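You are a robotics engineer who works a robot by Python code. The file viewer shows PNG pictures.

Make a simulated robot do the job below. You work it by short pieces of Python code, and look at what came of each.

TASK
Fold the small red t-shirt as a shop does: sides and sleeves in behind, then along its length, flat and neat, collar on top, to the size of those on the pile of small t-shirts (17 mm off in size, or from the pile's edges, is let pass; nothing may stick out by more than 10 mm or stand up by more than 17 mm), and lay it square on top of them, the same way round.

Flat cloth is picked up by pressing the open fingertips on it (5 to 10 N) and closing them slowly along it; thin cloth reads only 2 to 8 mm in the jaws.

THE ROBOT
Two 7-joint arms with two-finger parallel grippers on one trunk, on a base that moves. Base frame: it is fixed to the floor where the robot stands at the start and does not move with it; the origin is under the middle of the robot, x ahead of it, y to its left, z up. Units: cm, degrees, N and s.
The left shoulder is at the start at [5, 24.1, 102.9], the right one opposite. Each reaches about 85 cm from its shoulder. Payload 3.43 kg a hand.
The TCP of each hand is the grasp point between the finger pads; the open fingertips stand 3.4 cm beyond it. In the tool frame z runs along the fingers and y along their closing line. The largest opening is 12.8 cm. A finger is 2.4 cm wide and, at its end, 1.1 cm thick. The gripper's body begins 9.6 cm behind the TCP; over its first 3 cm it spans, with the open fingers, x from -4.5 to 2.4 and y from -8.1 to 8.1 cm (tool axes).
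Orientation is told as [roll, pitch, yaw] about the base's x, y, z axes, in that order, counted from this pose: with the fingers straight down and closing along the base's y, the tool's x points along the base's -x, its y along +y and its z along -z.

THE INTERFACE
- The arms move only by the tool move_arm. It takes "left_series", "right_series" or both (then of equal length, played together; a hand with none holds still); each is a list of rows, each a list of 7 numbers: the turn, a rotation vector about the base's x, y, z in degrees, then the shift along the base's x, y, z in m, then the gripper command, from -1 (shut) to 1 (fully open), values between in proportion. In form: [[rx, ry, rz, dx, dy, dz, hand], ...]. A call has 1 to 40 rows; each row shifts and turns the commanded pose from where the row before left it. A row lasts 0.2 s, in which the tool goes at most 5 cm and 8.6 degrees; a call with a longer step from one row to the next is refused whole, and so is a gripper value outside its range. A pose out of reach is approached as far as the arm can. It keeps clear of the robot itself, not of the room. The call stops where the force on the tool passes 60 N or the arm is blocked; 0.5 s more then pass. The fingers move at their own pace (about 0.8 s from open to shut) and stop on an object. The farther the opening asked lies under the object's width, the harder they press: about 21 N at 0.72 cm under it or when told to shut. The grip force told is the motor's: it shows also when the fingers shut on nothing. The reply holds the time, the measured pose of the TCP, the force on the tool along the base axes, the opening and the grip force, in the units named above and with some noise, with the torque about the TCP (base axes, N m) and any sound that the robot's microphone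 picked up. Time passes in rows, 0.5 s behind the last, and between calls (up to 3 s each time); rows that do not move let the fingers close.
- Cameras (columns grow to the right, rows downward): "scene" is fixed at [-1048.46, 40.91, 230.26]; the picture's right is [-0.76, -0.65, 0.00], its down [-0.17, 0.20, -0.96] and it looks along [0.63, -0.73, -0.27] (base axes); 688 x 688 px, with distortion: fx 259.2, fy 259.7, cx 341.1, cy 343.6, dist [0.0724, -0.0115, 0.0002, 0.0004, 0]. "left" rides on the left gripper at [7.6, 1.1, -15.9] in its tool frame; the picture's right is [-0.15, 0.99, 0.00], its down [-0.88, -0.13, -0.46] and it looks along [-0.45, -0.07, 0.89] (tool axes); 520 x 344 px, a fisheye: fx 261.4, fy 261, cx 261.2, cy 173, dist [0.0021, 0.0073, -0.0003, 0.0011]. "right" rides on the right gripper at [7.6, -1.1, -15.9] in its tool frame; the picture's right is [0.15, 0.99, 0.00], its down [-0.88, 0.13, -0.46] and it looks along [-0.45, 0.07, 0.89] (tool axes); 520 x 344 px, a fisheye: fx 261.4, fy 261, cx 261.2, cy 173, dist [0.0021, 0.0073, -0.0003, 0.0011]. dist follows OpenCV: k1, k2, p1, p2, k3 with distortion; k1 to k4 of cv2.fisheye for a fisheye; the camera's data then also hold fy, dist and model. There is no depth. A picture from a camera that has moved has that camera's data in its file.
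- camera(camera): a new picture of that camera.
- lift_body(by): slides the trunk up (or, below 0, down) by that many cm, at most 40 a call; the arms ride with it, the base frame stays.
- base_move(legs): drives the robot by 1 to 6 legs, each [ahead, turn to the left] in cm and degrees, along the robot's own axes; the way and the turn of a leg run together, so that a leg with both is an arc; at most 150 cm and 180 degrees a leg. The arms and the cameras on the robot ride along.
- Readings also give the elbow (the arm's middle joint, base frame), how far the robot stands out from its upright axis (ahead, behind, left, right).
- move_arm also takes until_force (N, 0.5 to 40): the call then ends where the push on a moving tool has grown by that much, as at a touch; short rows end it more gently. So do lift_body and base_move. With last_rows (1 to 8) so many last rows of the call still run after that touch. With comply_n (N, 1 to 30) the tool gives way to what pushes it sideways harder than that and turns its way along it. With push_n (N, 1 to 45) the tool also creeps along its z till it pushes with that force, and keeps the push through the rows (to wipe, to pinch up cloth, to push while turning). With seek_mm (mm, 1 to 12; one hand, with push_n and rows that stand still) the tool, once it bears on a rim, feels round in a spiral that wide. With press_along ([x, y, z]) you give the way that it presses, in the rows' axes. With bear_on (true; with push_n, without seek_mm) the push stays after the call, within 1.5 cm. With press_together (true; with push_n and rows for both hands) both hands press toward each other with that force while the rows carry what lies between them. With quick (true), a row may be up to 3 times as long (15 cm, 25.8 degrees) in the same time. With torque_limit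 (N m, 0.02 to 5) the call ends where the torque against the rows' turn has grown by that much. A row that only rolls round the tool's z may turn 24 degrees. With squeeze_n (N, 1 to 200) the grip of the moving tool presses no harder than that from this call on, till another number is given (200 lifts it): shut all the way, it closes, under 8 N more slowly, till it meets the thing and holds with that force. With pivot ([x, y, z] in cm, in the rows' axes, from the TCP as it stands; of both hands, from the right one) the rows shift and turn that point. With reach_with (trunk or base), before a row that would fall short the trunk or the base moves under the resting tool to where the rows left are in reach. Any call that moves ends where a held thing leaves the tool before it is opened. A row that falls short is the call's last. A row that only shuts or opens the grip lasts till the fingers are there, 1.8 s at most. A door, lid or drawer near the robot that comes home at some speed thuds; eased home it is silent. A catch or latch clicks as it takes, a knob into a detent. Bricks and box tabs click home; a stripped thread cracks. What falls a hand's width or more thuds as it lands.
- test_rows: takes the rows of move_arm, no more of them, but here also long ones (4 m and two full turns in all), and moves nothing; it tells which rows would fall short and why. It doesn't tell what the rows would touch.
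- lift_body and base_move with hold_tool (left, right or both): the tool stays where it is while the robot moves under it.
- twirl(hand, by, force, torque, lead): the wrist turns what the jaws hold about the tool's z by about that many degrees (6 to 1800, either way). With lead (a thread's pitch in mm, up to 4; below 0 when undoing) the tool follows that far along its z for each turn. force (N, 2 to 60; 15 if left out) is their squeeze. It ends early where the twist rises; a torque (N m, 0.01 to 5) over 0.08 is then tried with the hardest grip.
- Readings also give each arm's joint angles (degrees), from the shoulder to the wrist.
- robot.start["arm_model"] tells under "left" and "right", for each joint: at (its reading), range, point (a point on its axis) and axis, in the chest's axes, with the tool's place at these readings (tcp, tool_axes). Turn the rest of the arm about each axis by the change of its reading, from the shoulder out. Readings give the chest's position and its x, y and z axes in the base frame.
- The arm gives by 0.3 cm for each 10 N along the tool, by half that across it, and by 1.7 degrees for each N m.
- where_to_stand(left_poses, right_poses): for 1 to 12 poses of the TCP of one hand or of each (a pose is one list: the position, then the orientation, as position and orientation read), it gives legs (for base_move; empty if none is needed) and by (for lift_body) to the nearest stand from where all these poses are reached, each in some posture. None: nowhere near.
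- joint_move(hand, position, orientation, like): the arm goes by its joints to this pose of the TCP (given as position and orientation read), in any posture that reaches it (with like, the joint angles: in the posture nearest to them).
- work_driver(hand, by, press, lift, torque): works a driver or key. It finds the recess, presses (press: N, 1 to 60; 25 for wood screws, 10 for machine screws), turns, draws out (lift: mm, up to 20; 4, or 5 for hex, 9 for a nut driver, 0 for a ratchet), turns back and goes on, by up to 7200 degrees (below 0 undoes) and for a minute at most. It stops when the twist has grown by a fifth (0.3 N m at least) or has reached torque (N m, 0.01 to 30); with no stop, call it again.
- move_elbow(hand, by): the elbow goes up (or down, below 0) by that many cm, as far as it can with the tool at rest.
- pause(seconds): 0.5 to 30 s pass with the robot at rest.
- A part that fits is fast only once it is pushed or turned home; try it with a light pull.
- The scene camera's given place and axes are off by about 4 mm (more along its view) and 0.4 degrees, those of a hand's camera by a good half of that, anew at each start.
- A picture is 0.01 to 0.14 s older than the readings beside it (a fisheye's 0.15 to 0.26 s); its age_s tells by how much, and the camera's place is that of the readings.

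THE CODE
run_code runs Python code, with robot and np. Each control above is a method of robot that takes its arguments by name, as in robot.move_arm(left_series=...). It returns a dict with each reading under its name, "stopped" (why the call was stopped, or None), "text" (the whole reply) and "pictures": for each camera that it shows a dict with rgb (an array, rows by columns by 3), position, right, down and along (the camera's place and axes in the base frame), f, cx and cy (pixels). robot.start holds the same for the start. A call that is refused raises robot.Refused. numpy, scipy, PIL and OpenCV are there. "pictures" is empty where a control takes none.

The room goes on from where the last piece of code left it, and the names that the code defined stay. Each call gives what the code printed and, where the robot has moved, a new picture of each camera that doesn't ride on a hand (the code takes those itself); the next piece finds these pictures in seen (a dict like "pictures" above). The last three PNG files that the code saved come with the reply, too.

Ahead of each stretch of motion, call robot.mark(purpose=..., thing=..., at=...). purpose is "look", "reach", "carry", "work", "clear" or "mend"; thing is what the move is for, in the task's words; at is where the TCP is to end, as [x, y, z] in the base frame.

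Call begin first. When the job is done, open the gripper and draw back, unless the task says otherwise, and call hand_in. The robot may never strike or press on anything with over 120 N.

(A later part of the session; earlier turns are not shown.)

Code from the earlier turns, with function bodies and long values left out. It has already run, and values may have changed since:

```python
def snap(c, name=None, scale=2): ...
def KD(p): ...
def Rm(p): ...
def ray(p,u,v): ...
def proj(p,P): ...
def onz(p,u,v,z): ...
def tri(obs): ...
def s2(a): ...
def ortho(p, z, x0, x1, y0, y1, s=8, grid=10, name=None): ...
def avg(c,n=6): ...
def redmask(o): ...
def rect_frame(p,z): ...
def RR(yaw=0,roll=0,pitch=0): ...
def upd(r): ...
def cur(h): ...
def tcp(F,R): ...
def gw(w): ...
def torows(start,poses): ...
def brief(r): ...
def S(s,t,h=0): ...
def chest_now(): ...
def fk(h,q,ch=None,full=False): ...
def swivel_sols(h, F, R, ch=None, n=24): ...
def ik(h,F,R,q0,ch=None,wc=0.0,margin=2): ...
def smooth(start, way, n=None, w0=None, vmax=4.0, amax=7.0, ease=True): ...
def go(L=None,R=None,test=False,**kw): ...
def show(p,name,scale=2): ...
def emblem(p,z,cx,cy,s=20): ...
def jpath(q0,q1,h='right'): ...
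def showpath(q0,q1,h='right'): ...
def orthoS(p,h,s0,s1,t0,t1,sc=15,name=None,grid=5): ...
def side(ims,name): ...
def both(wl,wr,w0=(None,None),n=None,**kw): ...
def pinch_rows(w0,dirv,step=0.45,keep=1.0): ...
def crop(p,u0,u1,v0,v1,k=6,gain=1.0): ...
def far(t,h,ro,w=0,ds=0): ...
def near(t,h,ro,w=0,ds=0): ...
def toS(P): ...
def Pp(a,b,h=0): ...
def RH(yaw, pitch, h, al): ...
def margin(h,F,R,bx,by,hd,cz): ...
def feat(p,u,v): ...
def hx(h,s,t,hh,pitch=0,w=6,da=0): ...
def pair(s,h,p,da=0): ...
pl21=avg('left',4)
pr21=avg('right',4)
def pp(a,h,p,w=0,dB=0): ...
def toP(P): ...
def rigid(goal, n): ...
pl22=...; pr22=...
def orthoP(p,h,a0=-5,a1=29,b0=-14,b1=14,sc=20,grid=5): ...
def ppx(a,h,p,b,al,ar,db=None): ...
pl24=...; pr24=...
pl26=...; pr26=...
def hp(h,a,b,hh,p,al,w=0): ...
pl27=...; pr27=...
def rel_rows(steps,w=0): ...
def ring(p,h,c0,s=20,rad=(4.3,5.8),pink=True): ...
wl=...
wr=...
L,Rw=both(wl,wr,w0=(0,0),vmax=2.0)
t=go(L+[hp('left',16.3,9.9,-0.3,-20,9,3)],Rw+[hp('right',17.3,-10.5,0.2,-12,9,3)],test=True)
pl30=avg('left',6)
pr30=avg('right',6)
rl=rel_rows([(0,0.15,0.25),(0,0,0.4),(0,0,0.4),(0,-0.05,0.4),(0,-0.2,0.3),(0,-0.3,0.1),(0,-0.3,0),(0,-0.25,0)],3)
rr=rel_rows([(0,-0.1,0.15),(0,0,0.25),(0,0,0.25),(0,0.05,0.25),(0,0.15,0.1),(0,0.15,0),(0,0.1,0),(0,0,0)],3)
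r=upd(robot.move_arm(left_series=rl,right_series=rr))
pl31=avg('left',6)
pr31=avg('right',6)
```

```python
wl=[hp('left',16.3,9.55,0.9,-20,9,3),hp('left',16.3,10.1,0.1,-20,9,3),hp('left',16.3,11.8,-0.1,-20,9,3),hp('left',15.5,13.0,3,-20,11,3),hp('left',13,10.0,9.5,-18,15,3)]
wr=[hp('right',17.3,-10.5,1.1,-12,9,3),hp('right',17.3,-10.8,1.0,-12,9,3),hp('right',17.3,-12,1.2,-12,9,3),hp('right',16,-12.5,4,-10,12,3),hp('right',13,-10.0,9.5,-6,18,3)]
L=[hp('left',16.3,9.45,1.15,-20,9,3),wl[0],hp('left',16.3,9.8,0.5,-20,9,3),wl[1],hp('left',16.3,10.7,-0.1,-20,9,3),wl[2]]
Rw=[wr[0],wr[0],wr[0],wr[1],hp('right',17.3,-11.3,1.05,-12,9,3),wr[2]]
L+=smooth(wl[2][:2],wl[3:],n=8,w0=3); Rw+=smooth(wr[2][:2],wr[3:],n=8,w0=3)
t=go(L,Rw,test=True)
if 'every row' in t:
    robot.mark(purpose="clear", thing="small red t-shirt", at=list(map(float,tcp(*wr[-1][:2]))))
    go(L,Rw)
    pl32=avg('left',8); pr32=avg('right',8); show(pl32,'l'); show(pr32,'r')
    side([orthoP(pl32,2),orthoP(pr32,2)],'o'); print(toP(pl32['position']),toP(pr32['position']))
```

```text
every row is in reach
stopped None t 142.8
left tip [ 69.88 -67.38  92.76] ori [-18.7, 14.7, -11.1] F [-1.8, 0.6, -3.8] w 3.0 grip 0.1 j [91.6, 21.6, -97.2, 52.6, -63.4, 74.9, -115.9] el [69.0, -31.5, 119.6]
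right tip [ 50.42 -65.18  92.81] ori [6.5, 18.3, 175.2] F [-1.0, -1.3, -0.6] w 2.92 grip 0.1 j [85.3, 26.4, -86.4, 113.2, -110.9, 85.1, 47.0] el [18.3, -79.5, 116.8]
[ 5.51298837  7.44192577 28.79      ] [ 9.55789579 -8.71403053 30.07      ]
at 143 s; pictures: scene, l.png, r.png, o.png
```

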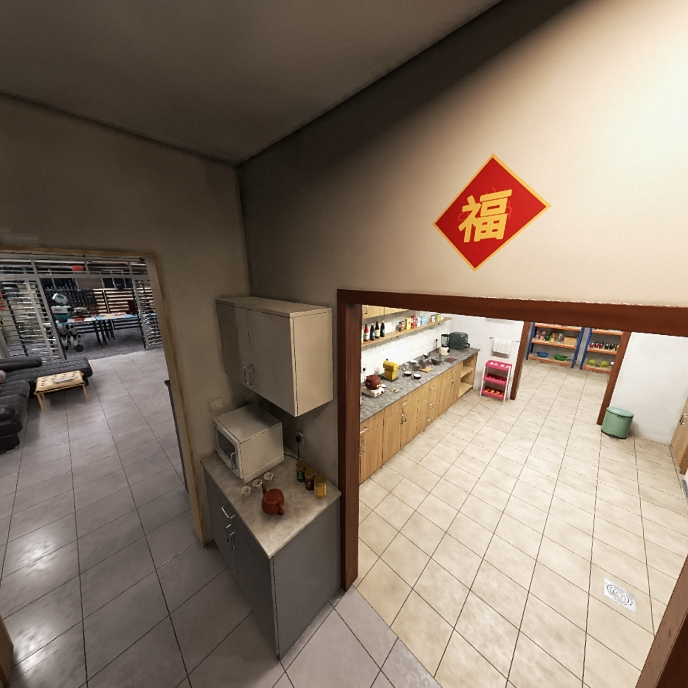

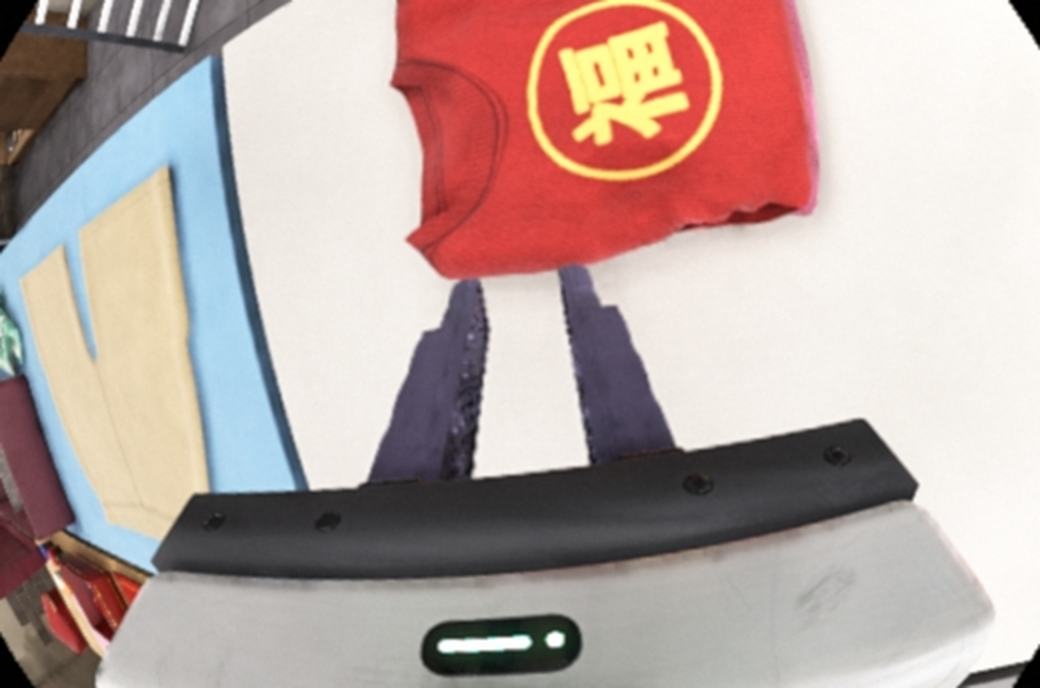

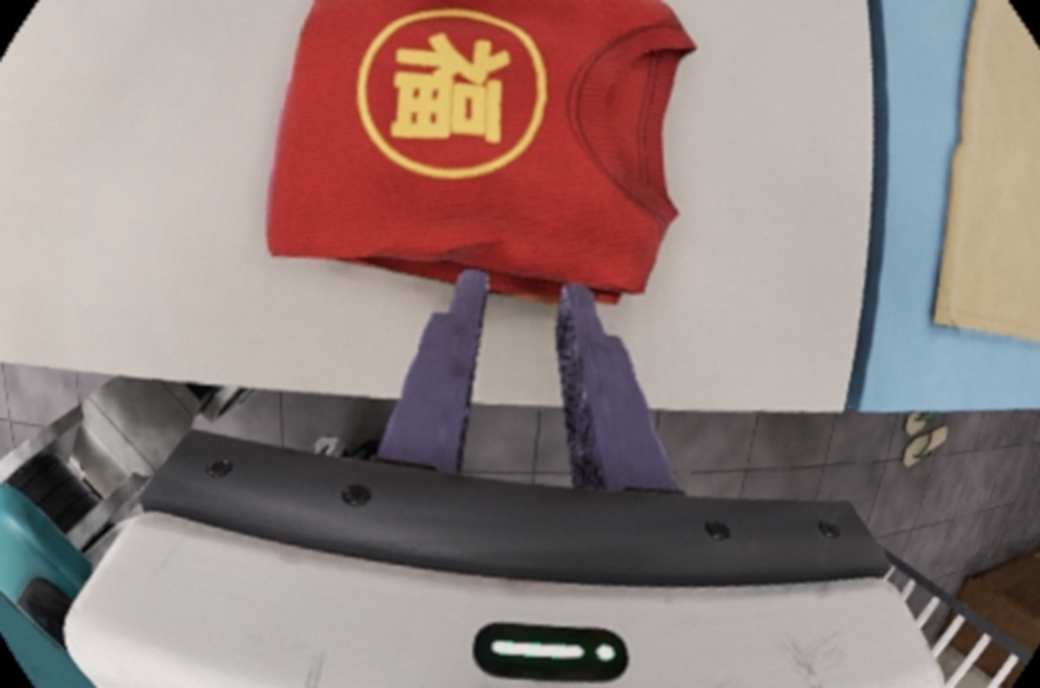

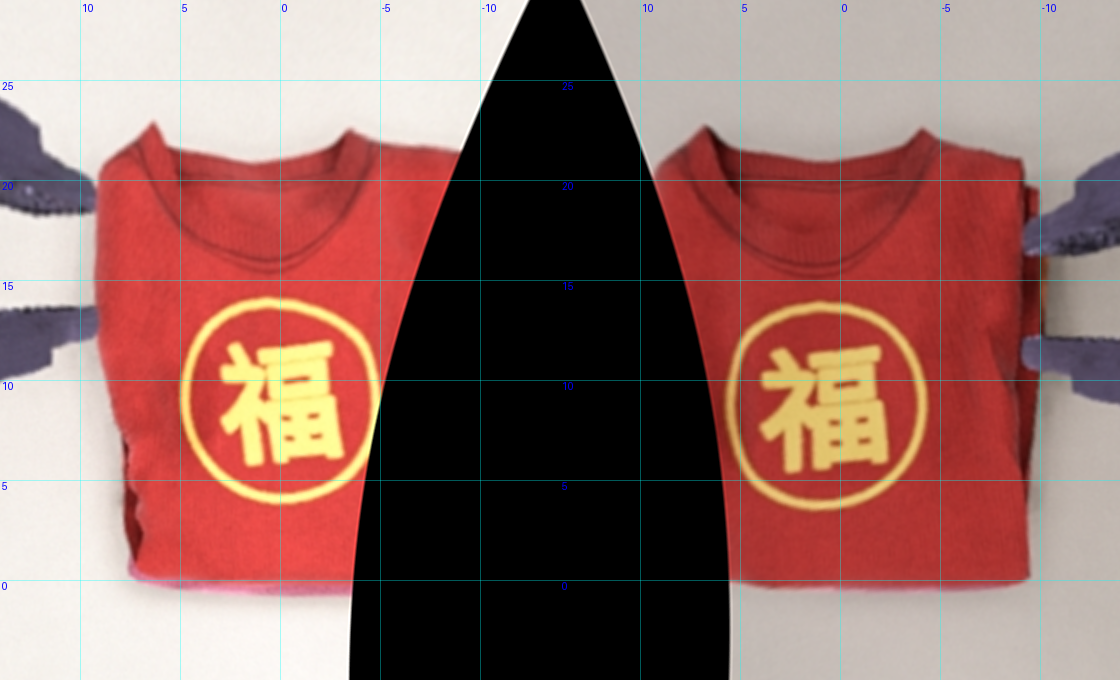

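```python
pl32=avg('left',16); pr32=avg('right',16)
for nm,(A,B) in {'before':(pl26,pr26),'now':(pl32,pr32)}.items():
    for h in (2,2.5,3,3.5):
        a,b=ring(A,h,(8.7,0.7)),ring(B,h,(8.7,0.7)); print(nm,h,a[0].round(2),round(a[1],2),b[0].round(2),round(b[1],2))
from scipy.ndimage import gaussian_filter as gf
def sweep(A,B,hs,a0=-2,a1=25,b0=-12,b1=12,sc=10,win=7):
    C=[]
    for h in hs:
        I=[]
        for p in (A,B):
            o=np.array(orthoP(p,h,a0,a1,b0,b1,sc=sc,grid=0)).astype(float); g=np.log(o.sum(-1)+30); g=gf(g,1)-gf(g,5); I.append(g)
        C.append(gf(I[0]*I[1],win)/np.sqrt(gf(I[0]**2,win)*gf(I[1]**2,win)+1e-12))
    C=np.array(C); return hs[C.argmax(0)],C.max(0)
hs=np.arange(0,5.01,0.1); H,Cm=sweep(pl32,pr32,hs)
print('     ',' '.join(f'{b:4d}' for b in range(9,-11,-1)))
for a in range(23,-1,-1):
    i=int((25-a)*10); print(f'{a:4d} ',' '.join((f'{H[i,int((12-b)*10)]:4.1f}' if Cm[i,int((12-b)*10)]>0.6 else '   .') for b in range(9,-11,-1)))
side([crop(pl32,185,420,0,150,4,1.0),crop(pr32,125,360,0,160,4,1.35)],'z')
```

```text
before 2 [8.58 1.  ] 4.82 [8.46 1.35] 4.89
before 2.5 [8.52 1.1 ] 4.74 [8.4  1.18] 4.8
before 3 [8.46 1.2 ] 4.65 [8.33 1.02] 4.72
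before 3.5 [8.41 1.3 ] 4.59 [8.28 0.87] 4.65
now 2 [ 9.   -0.02] 4.89 [8.73 0.76] 4.95
now 2.5 [8.93 0.11] 4.8 [8.74 0.59] 4.87
now 3 [8.87 0.25] 4.71 [8.76 0.43] 4.78
now 3.5 [8.81 0.39] 4.62 [8.77 0.27] 4.69
         9    8    7    6    5    4    3    2    1    0   -1   -2   -3   -4   -5   -6   -7   -8   -9  -10
  23     .  2.2  2.5  2.4  2.2  2.0  1.8  1.7  1.7  1.9  1.2  0.5  0.6  0.9  1.4  1.9  2.1    .    .    .
  22     .  2.2  2.4  2.2  2.1  2.0  1.8  1.7  1.7  2.0  1.5  0.7  0.7  1.0  1.5  2.0  2.4    .    .    .
  21     .    .    .    .  2.2  2.0  1.8  1.7  1.7  2.0  1.8  1.2  1.2    .  1.9  2.1    .    .    .    .
  20     .    .  0.5  0.4  2.7  2.4  1.9  1.8  1.8  2.0  2.2  1.9  2.1  2.2  2.2    .    .    .    .    .
  19     .    .    .    .  2.9  2.7  2.4  2.2  2.2  2.3  2.3  2.3  2.3  2.3  2.3    .    .    .    .    .
  18     .    .    .    .  3.0  2.9  2.8  3.0  2.8  2.7  2.4  2.4  2.4  2.4    .    .    .    .    .    .
  17     .    .    .    .  3.0  3.1  3.2  3.4  3.2  2.7  2.5  2.5  2.5  2.5    .    .    .    .    .    .
  16     .    .    .    .  3.0  3.1  3.3  3.4  3.4  2.9  2.6  2.6  2.6    .    .    .    .    .    .    .
  15     .    .    .    .    .  3.2  3.4  3.4  3.3  3.0  2.8  2.8  2.9    .    .    .    .    .    .    .
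  14     .    .    .    .    .  3.2  3.1  3.2  3.1  3.0  2.9  2.9  3.0    .    .    .    .    .    .    .
  13     .    .    .    .    .  3.3  3.2  3.1  3.1  2.9  2.9  3.0  3.1    .    .    .    .    .    .    .
  12     .    .    .    .    .  3.3  3.3  3.1  3.0  3.0  2.9  3.0  3.2    .    .    .    .    .    .    .
  11     .    .    .    .    .  3.3  3.3  3.1  2.9  2.9  3.0  3.1  3.2    .    .    .    .    .    .    .
  10     .    .    .    .    .  3.3  3.4  3.1  2.9  2.9  3.0  3.1  3.1    .    .    .    .    .    .    .
   9     .    .    .  4.3    .  3.3  3.3  3.1  3.0  3.0  3.0  3.0  3.0  3.0  3.1  3.1    .    .    .    .
   8     .    .    .  4.2    .  3.3  3.5  3.4  3.3  3.2  3.0  3.0  2.9  2.9  2.9  2.9    .    .    .    .
   7     .    .    .  4.3    .  3.5  3.5  3.5  3.5  3.4  3.1  3.1  3.0  3.0  2.9  2.9    .    .    .    .
   6     .    .    .    .    .    .  3.7  3.6  3.6  3.5  3.3  3.2    .  3.2  3.1  3.0    .    .    .    .
   5     .    .    .    .    .    .  3.9  3.9  3.8  3.7  3.3  3.1    .    .    .    .    .    .    .    .
   4     .    .    .    .    .    .  3.8  4.0  4.0  4.0  3.1    .    .    .    .    .    .    .    .    .
   3     .    .    .    .    .    .    .  3.9  4.0  4.0  2.7    .    .    .    .    .    .    .    .    .
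   2     .    .    .    .    .    .    .  3.6  3.6  3.3    .    .    .    .    .    .    .    .    .    .
   1     .    .    .    .    .    .  2.2  3.2  2.9  2.3  0.9    .    .    .    .    .    .    .    .    .
   0     .    .    .    .    .    .  2.4  2.9  2.3    .  0.3    .    .    .    .    .    .    .    .    .
at 143 s; pictures: z.png
```

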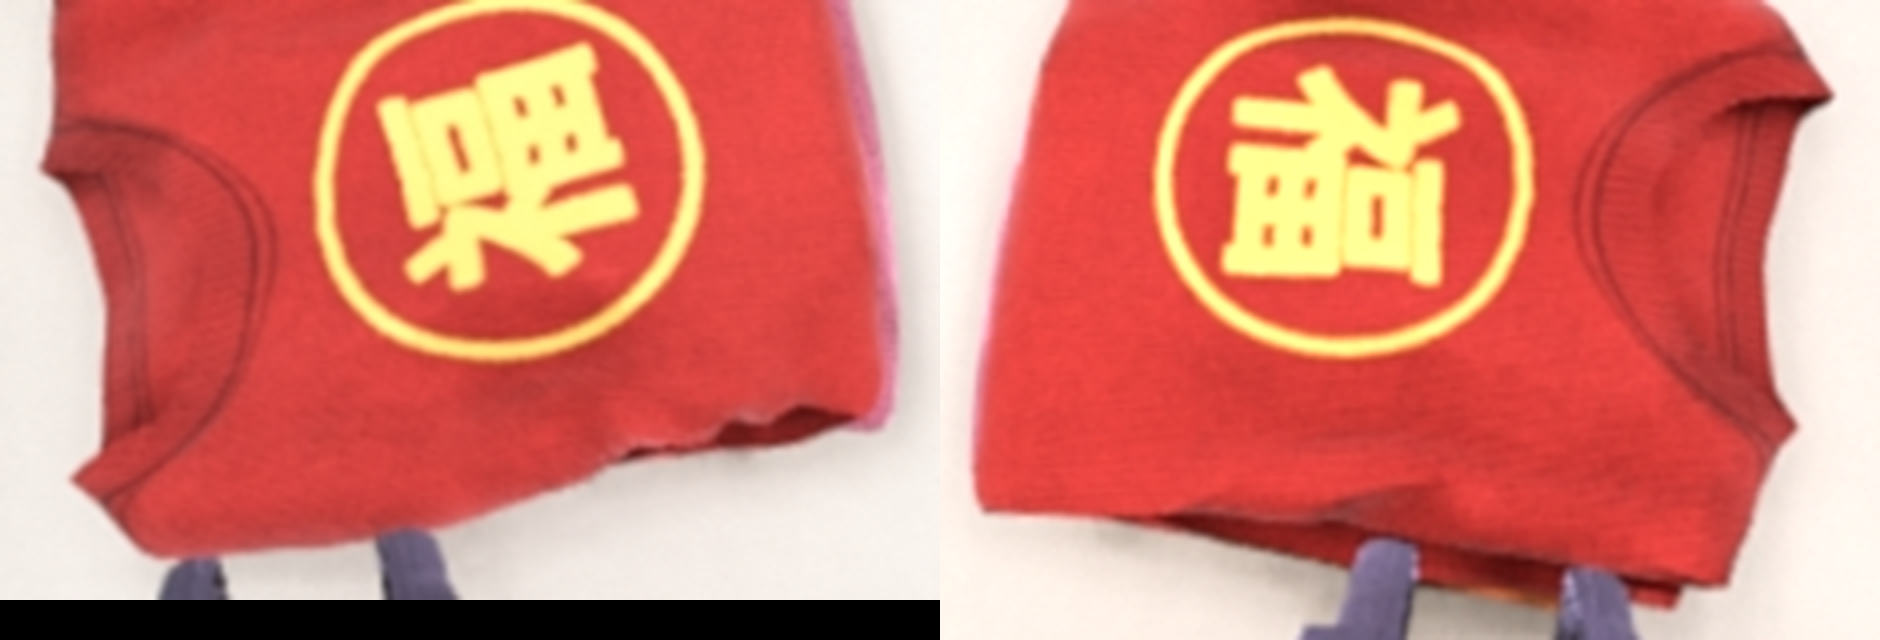

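```python
def table(H,Cm,thr=0.6):
    print('     ',' '.join(f'{b:4d}' for b in range(9,-11,-1)))
    for a in range(22,-1,-2):
        i=int((25-a)*10); print(f'{a:4d} ',' '.join((f'{H[i,int((12-b)*10)]:4.1f}' if Cm[i,int((12-b)*10)]>thr else '   .') for b in range(9,-11,-1)))
table(*sweep(pl26,pr26,hs))
table(*sweep(pl27,pr27,hs))
# same camera, different places
table(*sweep(pr31,pr32,hs))
for A,B in((pl21,pr21),(pl22,pr22),(pl24,pr24)):
    print(ring(A,0.1,(8.3,0))[0].round(2),ring(B,0.1,(8.3,0))[0].round(2))
```

```text
9    8    7    6    5    4    3    2    1    0   -1   -2   -3   -4   -5   -6   -7   -8   -9  -10
  22   1.4  1.6  1.7  1.9  2.6  3.3  3.6  4.2  0.0  0.0  0.0  0.1  0.5  1.7  2.8  4.1  2.9  2.2    .    .
  20     .    .  2.2  2.3  2.7  4.0  5.0  0.4  0.0  0.1    .    .  1.6  1.7  3.5  3.3  2.5    .    .    .
  18     .    .  2.5  2.5  2.7  4.8  5.0  3.3  1.4    .  1.9  1.9  1.9    .  5.0    .    .    .    .    .
  16     .    .  2.6  2.9  3.1  3.2  3.3    .  1.5  1.8  2.0  2.1  2.3    .    .    .    .    .    .    .
  14     .    .    .  2.5  2.5  2.1  1.5  1.2  2.7  3.0  2.8  2.6  2.5  2.4    .    .    .    .    .    .
  12     .    .    .  2.7  2.8  2.7  2.4  2.2  0.0  2.6  2.5  2.5  2.5  2.4    .    .    .    .    .    .
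  10     .    .    .  2.6  2.7  2.9  2.6  2.4  2.2  2.2  2.4  2.4  2.4  2.3    .    .    .    .    .    .
   8     .    .  4.8  4.7  2.7  2.8  2.7  2.6  2.5  2.3  2.3  2.3  2.4  2.3    .    .    .    .    .    .
   6     .    .    .    .    .  3.2  3.1  3.1  3.0  2.5  2.5  2.5  2.5    .    .    .    .    .    .    .
   4     .    .    .    .    .  3.5  3.7  3.8  2.0  2.1  2.4  2.6  2.5    .    .    .    .    .    .    .
   2     .    .    .    .    .    .  3.0  4.1  2.2  2.0  2.3  2.3    .    .    .    .    .    .    .    .
   0     .    .    .    .    .  0.0  0.2  3.7  3.4  1.0  0.0  0.0  0.0    .    .    .    .    .    .    .
         9    8    7    6    5    4    3    2    1    0   -1   -2   -3   -4   -5   -6   -7   -8   -9  -10
  22   1.8  1.9  2.0  2.1  2.2  2.1  1.9  2.2  2.7    .    .  0.2    .  2.1  2.8  2.7    .    .    .    .
  20     .    .  2.2  2.3  2.4  2.1  1.9  2.2  3.0  1.4  1.2  1.3  1.4  3.1  3.2    .    .    .    .    .
  18     .    .    .    .  1.7  1.9  2.7  3.0  3.5  1.3  1.9  2.0  2.0    .    .    .    .    .    .    .
  16     .    .    .  1.9  1.7  2.1    .    .    .    .  1.8  2.0  2.3    .    .    .    .    .    .    .
  14     .    .  1.6  1.7  1.3  0.8  2.3  3.3  2.9  2.6  2.4  2.4    .    .    .    .    .    .    .    .
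  12     .    .    .  2.0  2.1  2.2  2.3  2.3  2.9  2.5  2.4  2.4  2.3    .    .    .    .    .    .    .
  10     .    .    .  1.9  2.1  2.5  2.2  2.1  2.1  2.2  2.2  2.2  2.4    .    .    .    .    .    .    .
   8     .    .    .  2.1  2.3  2.5  2.5  2.4  2.4  2.2  2.1  2.1  2.2  2.3  2.3    .    .    .    .    .
   6     .    .    .    .  2.7  2.9  2.7  2.7  2.6  2.5  2.3  2.2    .  2.5  2.4    .    .    .    .    .
   4     .    .    .    .    .  3.2  3.4  3.5  3.7  1.4  1.6    .    .    .    .    .    .    .    .    .
   2     .    .    .    .    .    .  3.6  4.7  4.6  2.1  0.0    .    .    .    .    .    .    .    .    .
   0     .    .    .    .    .  2.6  2.9  3.1  3.3  2.4  0.4    .    .    .    .    .    .    .    .    .
         9    8    7    6    5    4    3    2    1    0   -1   -2   -3   -4   -5   -6   -7   -8   -9  -10
  22     .    .    .    .    .    .    .    .  0.0  0.4  0.9  1.8  2.4  0.4  0.9  2.0  2.8  3.4  3.4    .
  20     .    .    .    .    .    .    .    .    .  0.7  1.5  2.1  3.4  0.0  0.0  2.9  3.3  0.9  0.9    .
  18     .    .    .    .    .    .    .    .    .    .  0.0  0.0  0.0  0.4    .  0.0    .  1.0  0.9    .
  16     .    .    .    .    .    .    .    .    .    .  0.0  1.2  2.0  0.4  0.0    .  0.9  1.0  0.8    .
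  14     .    .    .    .    .    .    .    .    .    .  1.9  3.2  4.1  5.0    .    .  1.7  0.9  0.6    .
  12     .    .    .    .    .    .    .    .    .    .    .  2.7  3.9  4.7  1.3  1.6  1.9    .    .    .
  10     .    .    .    .    .    .    .    .    .    .    .  0.1  0.5  0.7  1.0  1.9  1.4  1.2  0.7  0.3
   8     .    .    .    .    .    .    .    .    .    .    .  1.2  2.5  2.4  2.3  2.1  1.7  1.2  0.9  0.7
   6     .    .    .    .    .    .    .    .    .    .    .  3.1  3.2  3.0  2.9  2.6  1.8  1.6  1.5  1.4
   4     .    .    .    .    .    .    .    .    .    .    .  3.2  3.4  3.3  2.8    .    .  1.3  1.3  1.3
   2     .    .    .    .    .    .    .    .    .    .    .    .  2.5  2.4  2.5  2.4  2.3  2.6  2.7  2.7
   0     .    .    .    .    .    .    .    .    .    .    .  1.7  1.8  1.9  1.9  1.8  1.8  2.0  2.1  2.2
[8.27 0.11] [8.23 0.06]
[8.29 0.  ] [ 8.23 -0.17]
[ 8.32 -0.03] [ 8.27 -0.16]
at 143 s; pictures: none, as the robot has not moved
```

```python
wl=[hp('left',9,4.5,7,-5,12,7),hp('left',7.7,2.4,4.5,0,10,7),hp('left',7.7,2.4,2.5,0,10,7)]
wr=[hp('right',14.5,-12.3,5,-2,26,5.5),hp('right',15,-12.4,1.8,0,30,5.5),hp('right',15,-12.1,0.4,0,30,5.5)]
L,Rw=both(wl,wr,w0=(3,3),vmax=2.0)
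t=go(L+[L[-1]],Rw+[hp('right',15,-9.5,0.4,0,30,5.5)],test=True)
if 'every row' in t:
    robot.mark(purpose="mend", thing="small red t-shirt", at=list(map(float,tcp(*hp('right',15,-9.5,0.4,0,30)[:2]))))
    go(L,Rw)
    r=upd(robot.move_arm(left_series=[[0,0,0,0,0,0,gw(7)]]*8,push_n=9,press_along=[0,0,-1])); brief(r); print(toP(cur('left')[0]),toP(cur('right')[0]))
    pl33=avg('left',4); pr33=avg('right',4); show(pl33,'l'); show(pr33,'r')
    side([orthoP(pl33,2),orthoP(pr33,1)],'o'); print(toP(pl33['position']),toP(pr33['position']))
```

```text
every row is in reach
stopped None t 145.2
left tip [ 63.22 -61.41  85.81] ori [0.3, 10.0, -6.7] F [-0.8, -1.5, 1.5] w 7.02 grip 0.1 j [92.0, 18.6, -106.6, 68.7, -72.0, 76.7, -94.6] el [68.2, -32.9, 119.5]
right tip [ 48.04 -66.95  83.6 ] ori [0.1, 29.7, 174.0] F [-0.1, -0.3, 1.0] w 5.62 grip 0.1 j [70.2, 42.3, -92.1, 120.7, -131.7, 62.5, 46.1] el [9.0, -80.6, 110.7]
stopped None t 147.2
left tip [ 63.18 -61.43  85.31] ori [0.1, 10.0, -6.8] F [-0.6, -0.7, 8.7] w 7.02 grip 0.1 j [91.4, 18.5, -106.7, 68.5, -72.3, 76.1, -94.7] el [68.2, -32.9, 119.2]
right tip [ 47.97 -66.91  83.66] ori [0.2, 29.7, 174.0] F [0.1, -0.4, 0.7] w 5.62 grip 0.1 j [70.2, 42.4, -92.1, 120.8, -131.6, 62.6, 46.1] el [9.0, -80.6, 110.7]
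[7.81451173 2.38440806 2.01165874] [ 14.97487409 -12.10855113   0.35667084]
[ 6.72814585 -1.80998713 22.39      ] [ 13.75323649 -15.05989662  20.98      ]
at 147 s; pictures: scene, l.png, r.png, o.png
```

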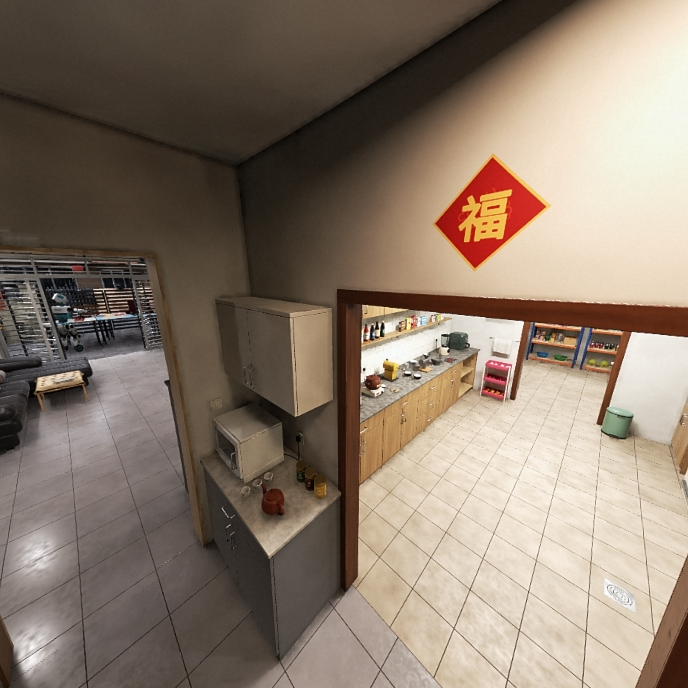

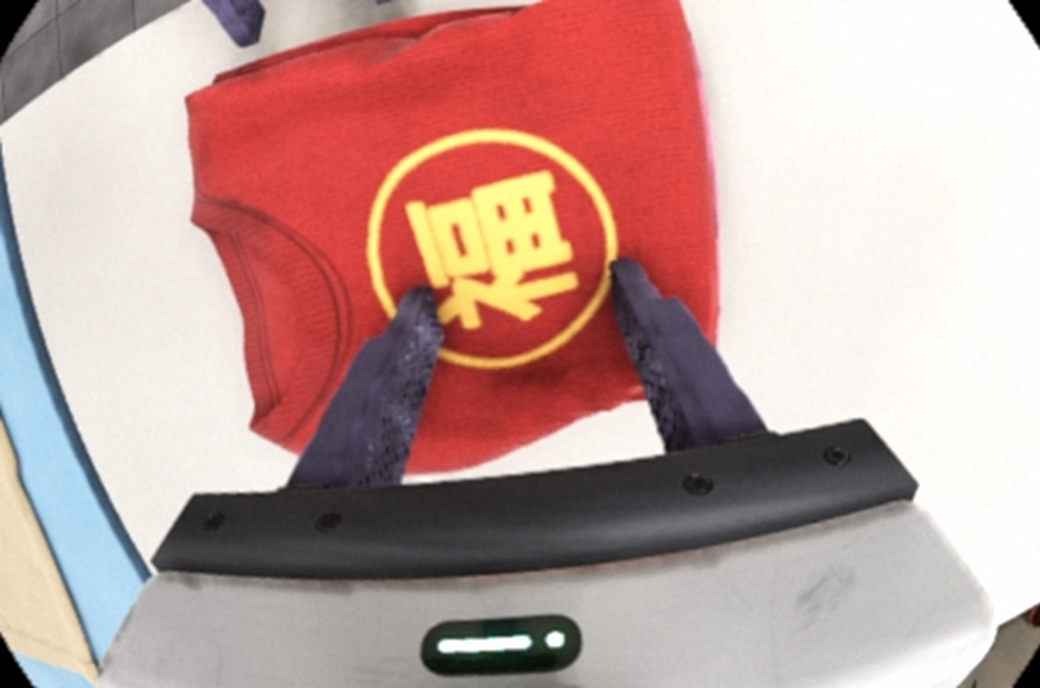

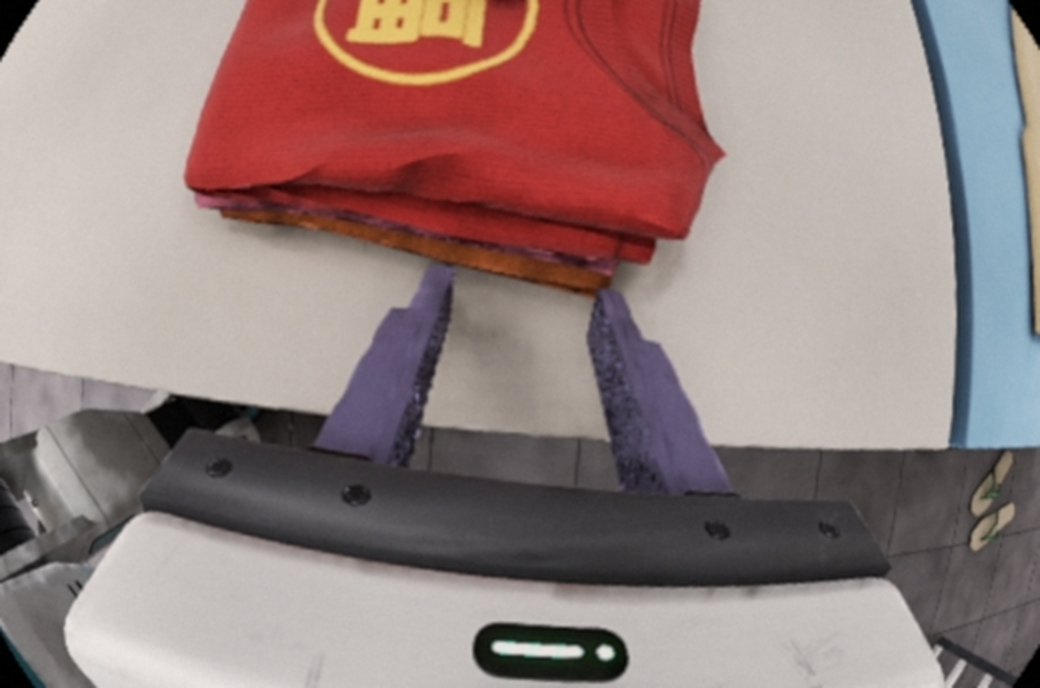

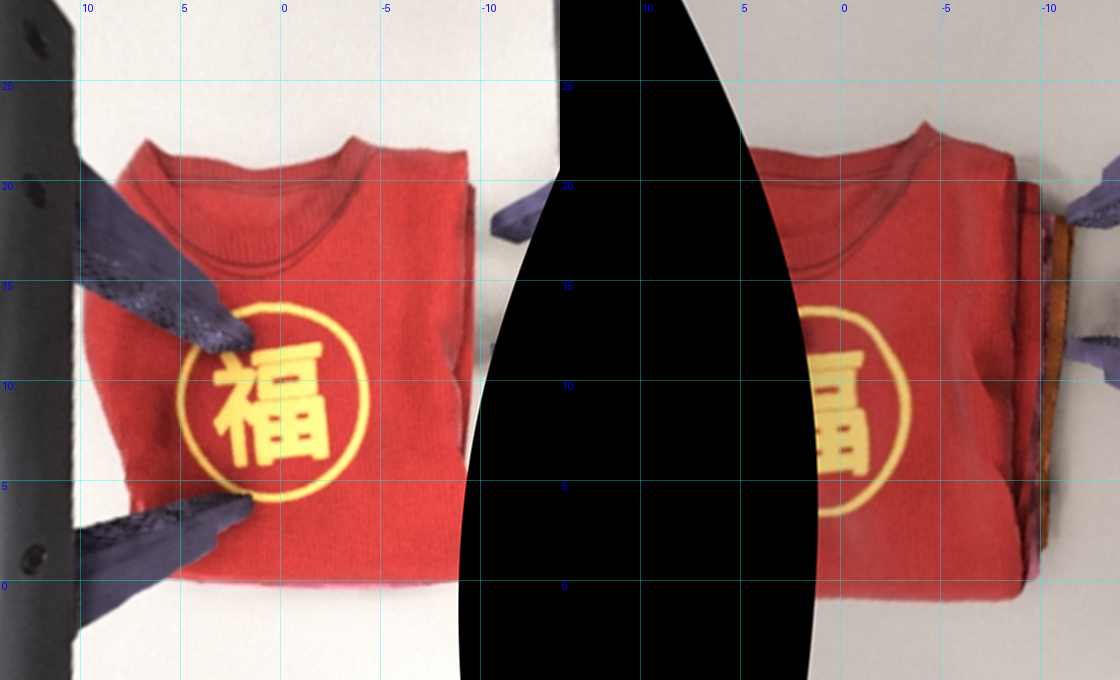

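```python
rr=rel_rows([(0,0.5,0.02),(0,0.45,0.02),(0,0.35,0),(0,0.3,0),(0,0.3,0),(0,0.3,0),(0,0.25,0),(0,0.2,0)],5.5)
r=upd(robot.move_arm(right_series=rr,until_force=9)); brief(r); print(toP(cur('left')[0]),toP(cur('right')[0]))
pl34=avg('left',4); pr34=avg('right',4); show(pl34,'l'); show(pr34,'r')
side([orthoP(pl34,2),orthoP(pr34,1)],'o'); print(toP(pl34['position']),toP(pr34['position']))
```

```text
stopped stopped in row 7 (right hand): the force on the tool changed by as much as was asked; the commanded pose now lies on the row's line, as far along as the tool got t 149.2
left tip [ 63.3  -61.41  85.33] ori [-0.2, 9.5, -6.6] F [-0.1, -0.6, 2.9] w 7.02 grip 0.0 j [91.7, 18.9, -106.8, 69.3, -72.7, 75.7, -94.1] el [68.3, -32.7, 119.3]
right tip [ 50.   -67.19  83.8 ] ori [0.0, 29.9, 173.5] F [-1.6, 0.1, 1.9] w 4.56 grip 0.4 j [70.5, 39.4, -91.2, 117.0, -130.5, 62.6, 45.5] el [10.6, -80.4, 110.5]
[7.77455901 2.49735481 2.02664938] [ 15.02723624 -10.05956941   0.50255105]
[ 6.61118129 -1.84344295 22.39      ] [ 13.86716112 -13.14468875  21.09      ]
at 150 s; pictures: scene, l.png, r.png, o.png
```

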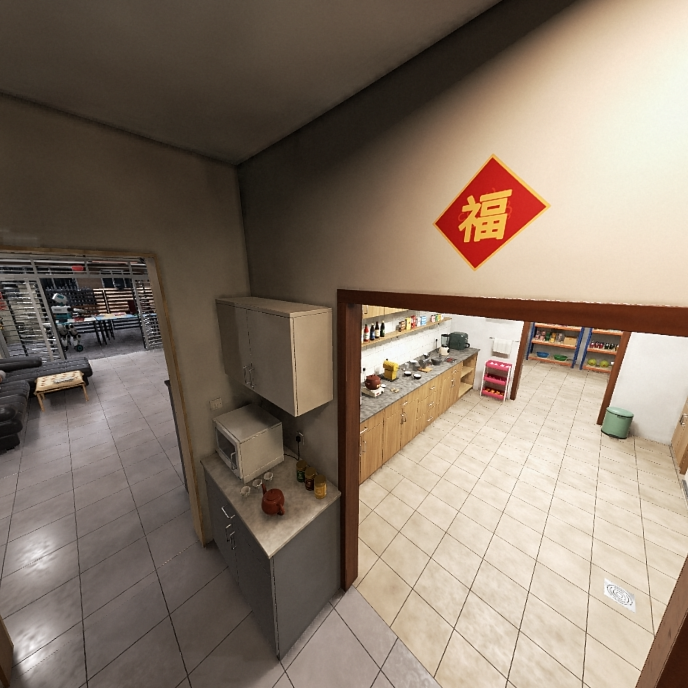

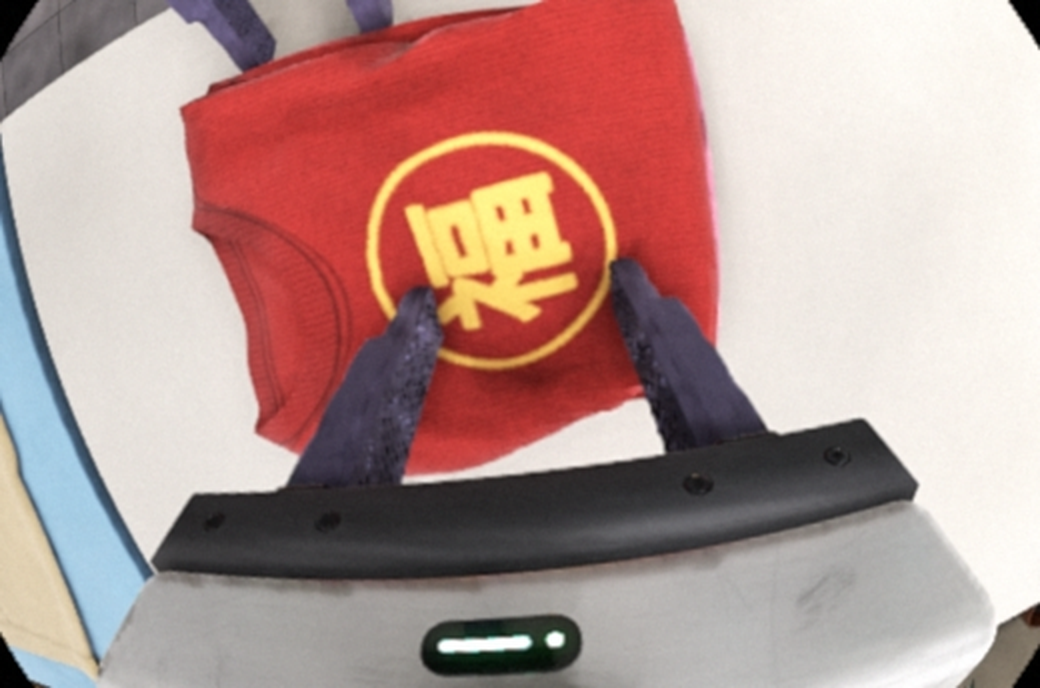

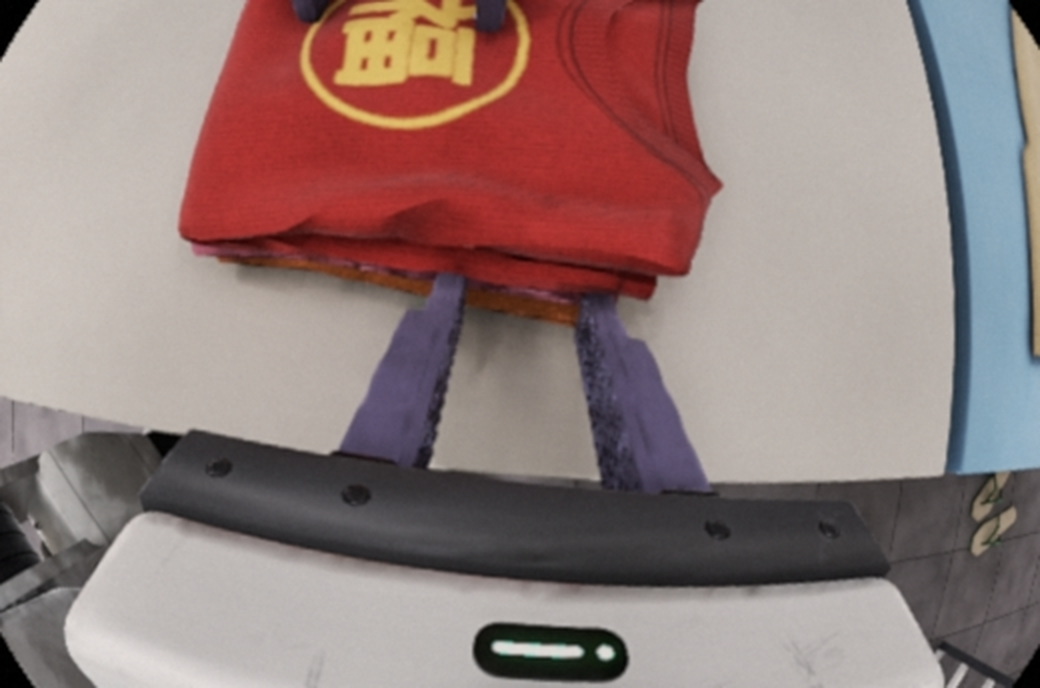

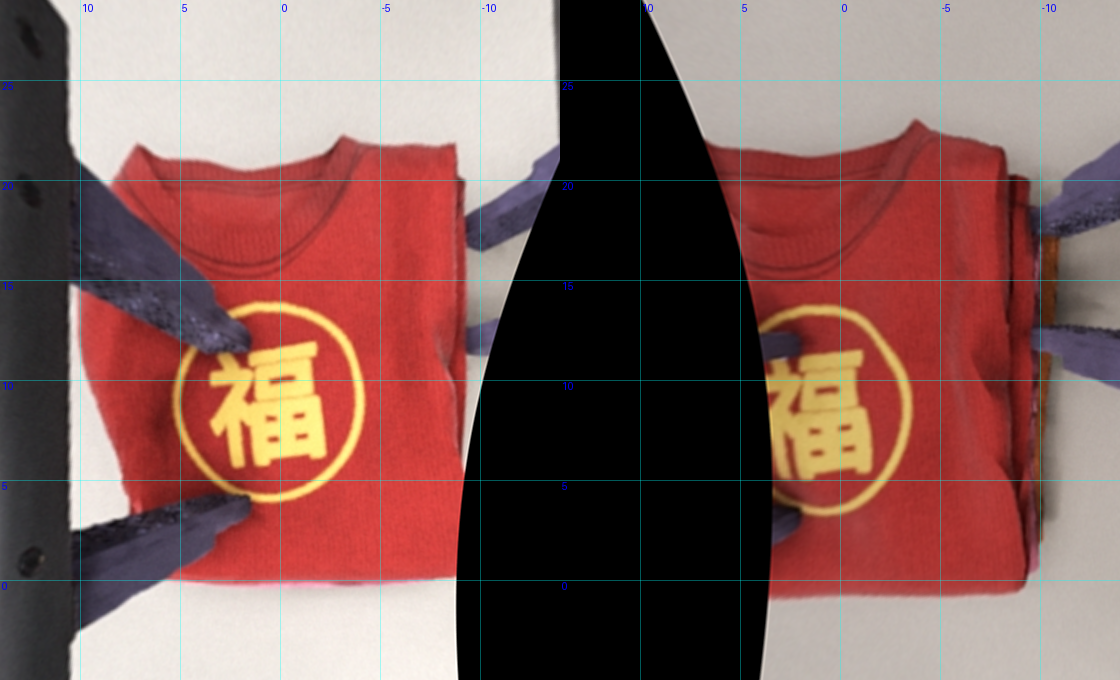

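```python
robot.mark(purpose="mend", thing="small red t-shirt", at=list(map(float,tcp(*hp('left',16.3,-6.6,2.3,-15,24)[:2]))))
L=smooth(cur('left'),[hp('left',8,2.3,4.8,-1,11,7),hp('left',13,-2,6,-10,20,1.5),hp('left',16.5,-5.0,4.6,-15,24,0),hp('left',16.5,-5.0,2.45,-15,24,0)],w0=7,vmax=1.8)
t=go(L+[hp('left',16.3,-6.6,2.3,-15,24)],test=True)
if 'every row' in t:
    go(L); print(toP(cur('left')[0]),toP(cur('right')[0]))
    pl35=avg('left',4); pr35=avg('right',4); show(pl35,'l'); show(pr35,'r')
    side([orthoP(pl35,2),orthoP(pr35,1.5)],'o'); print(toP(pl35['position']),toP(pr35['position']))
```

```text
every row is in reach
stopped None t 152.6
left tip [ 54.84 -69.22  85.77] ori [-16.2, 23.3, -12.9] F [-1.0, -1.4, 1.9] w 0.0 grip 16.6 j [82.9, 14.4, -96.3, 62.5, -65.7, 68.1, -102.8] el [66.8, -34.6, 115.0]
right tip [ 49.94 -67.19  83.75] ori [0.0, 29.9, 173.5] F [-2.6, -0.2, 1.5] w 5.45 grip 0.0 j [70.4, 39.4, -91.2, 117.1, -130.6, 62.6, 45.5] el [10.6, -80.4, 110.5]
[16.49128712 -5.02607061  2.47127391] [ 15.03402843 -10.11918372   0.45255105]
[10.11273525 -4.13176545 22.28      ] [ 13.85722541 -13.14582078  21.08      ]
at 153 s; pictures: scene, l.png, r.png, o.png
```

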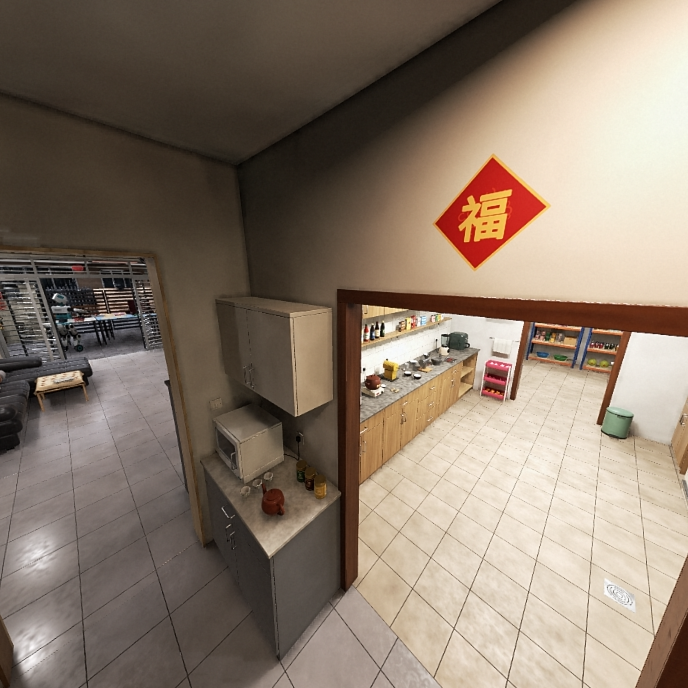

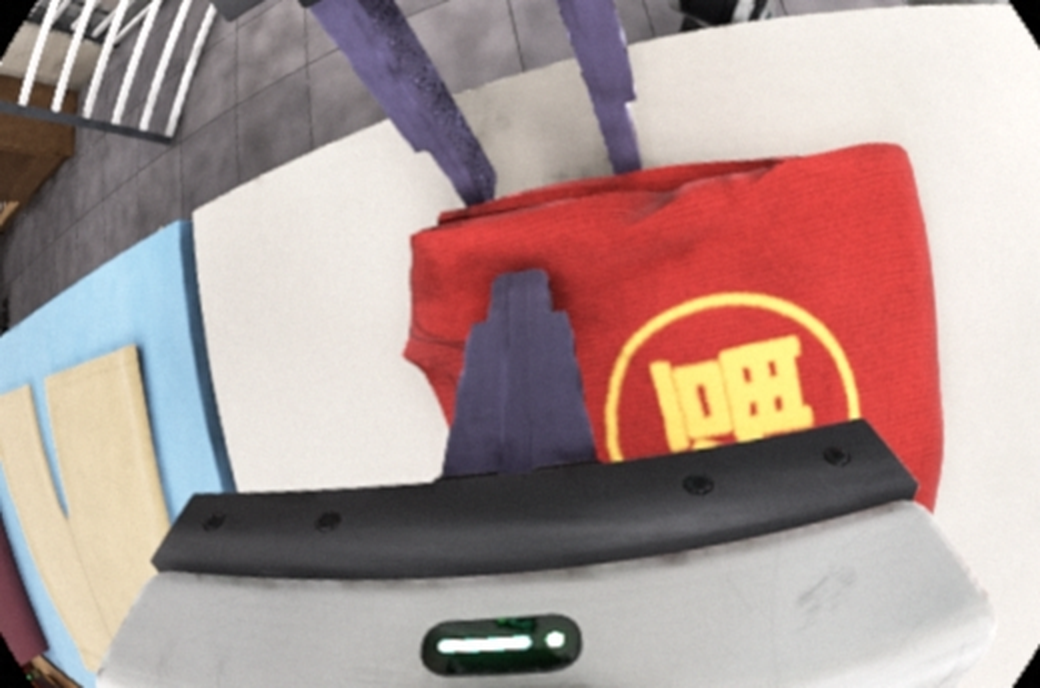

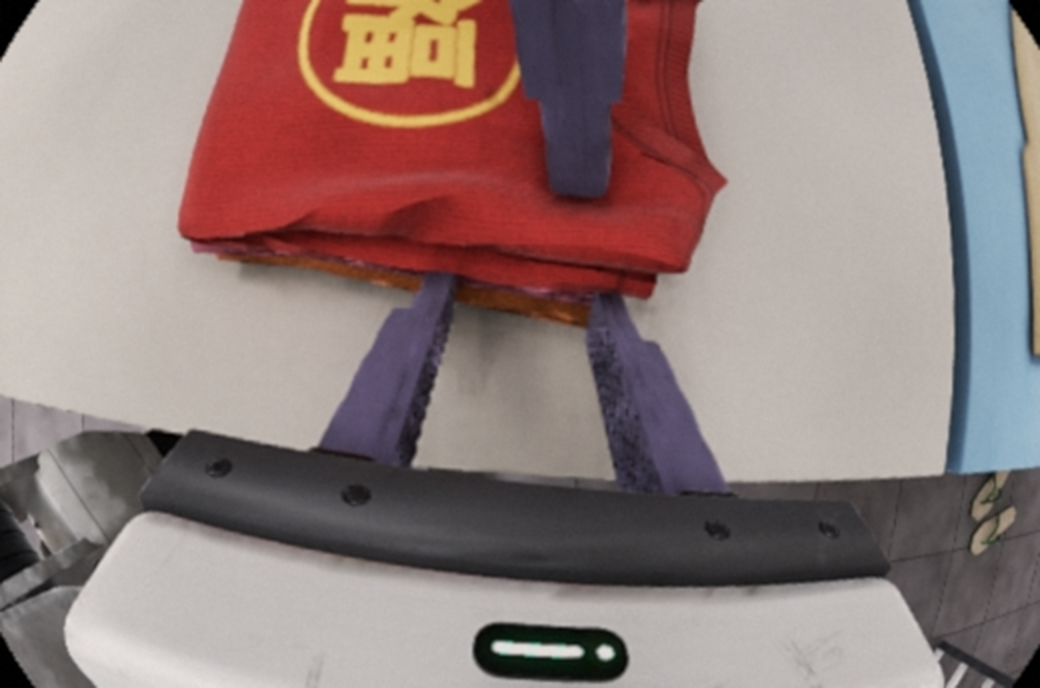

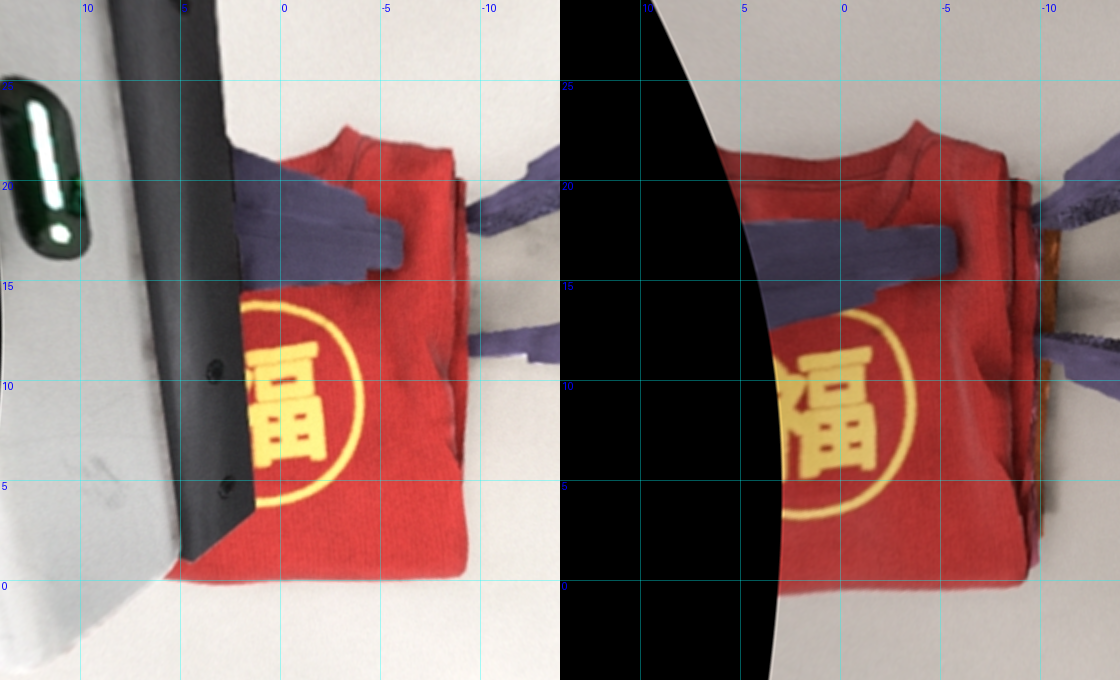

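```python
rl=rel_rows([(0,-0.05,-0.15),(0,-0.15,-0.05)]+[(-0.03,-0.24,0)]*5,0)
r=upd(robot.move_arm(left_series=rl)); brief(r); print(toP(cur('left')[0]),toP(cur('right')[0]))
pl36=avg('left',4); pr36=avg('right',4); show(pl36,'l'); show(pr36,'r')
side([orthoP(pl36,2),orthoP(pr36,1.5)],'o'); print(toP(pl36['position']),toP(pr36['position']))
```

```text
stopped None t 154.4
left tip [ 53.57 -68.98  85.59] ori [-16.2, 23.1, -12.8] F [1.8, -0.2, 0.6] w 0.0 grip 17.1 j [83.0, 14.9, -96.8, 65.9, -66.7, 66.4, -100.0] el [66.9, -34.4, 115.0]
right tip [ 49.97 -67.18  83.76] ori [0.0, 29.9, 173.6] F [-2.2, 0.2, 1.3] w 5.45 grip 0.1 j [70.4, 39.4, -91.2, 117.1, -130.6, 62.6, 45.5] el [10.6, -80.4, 110.5]
[16.4013028  -6.31320313  2.28678416] [ 15.01773853 -10.09051118   0.46255105]
[10.00723091 -5.5025203  22.08      ] [ 13.83395787 -13.11827769  21.08      ]
at 154 s; pictures: scene, l.png, r.png, o.png
```

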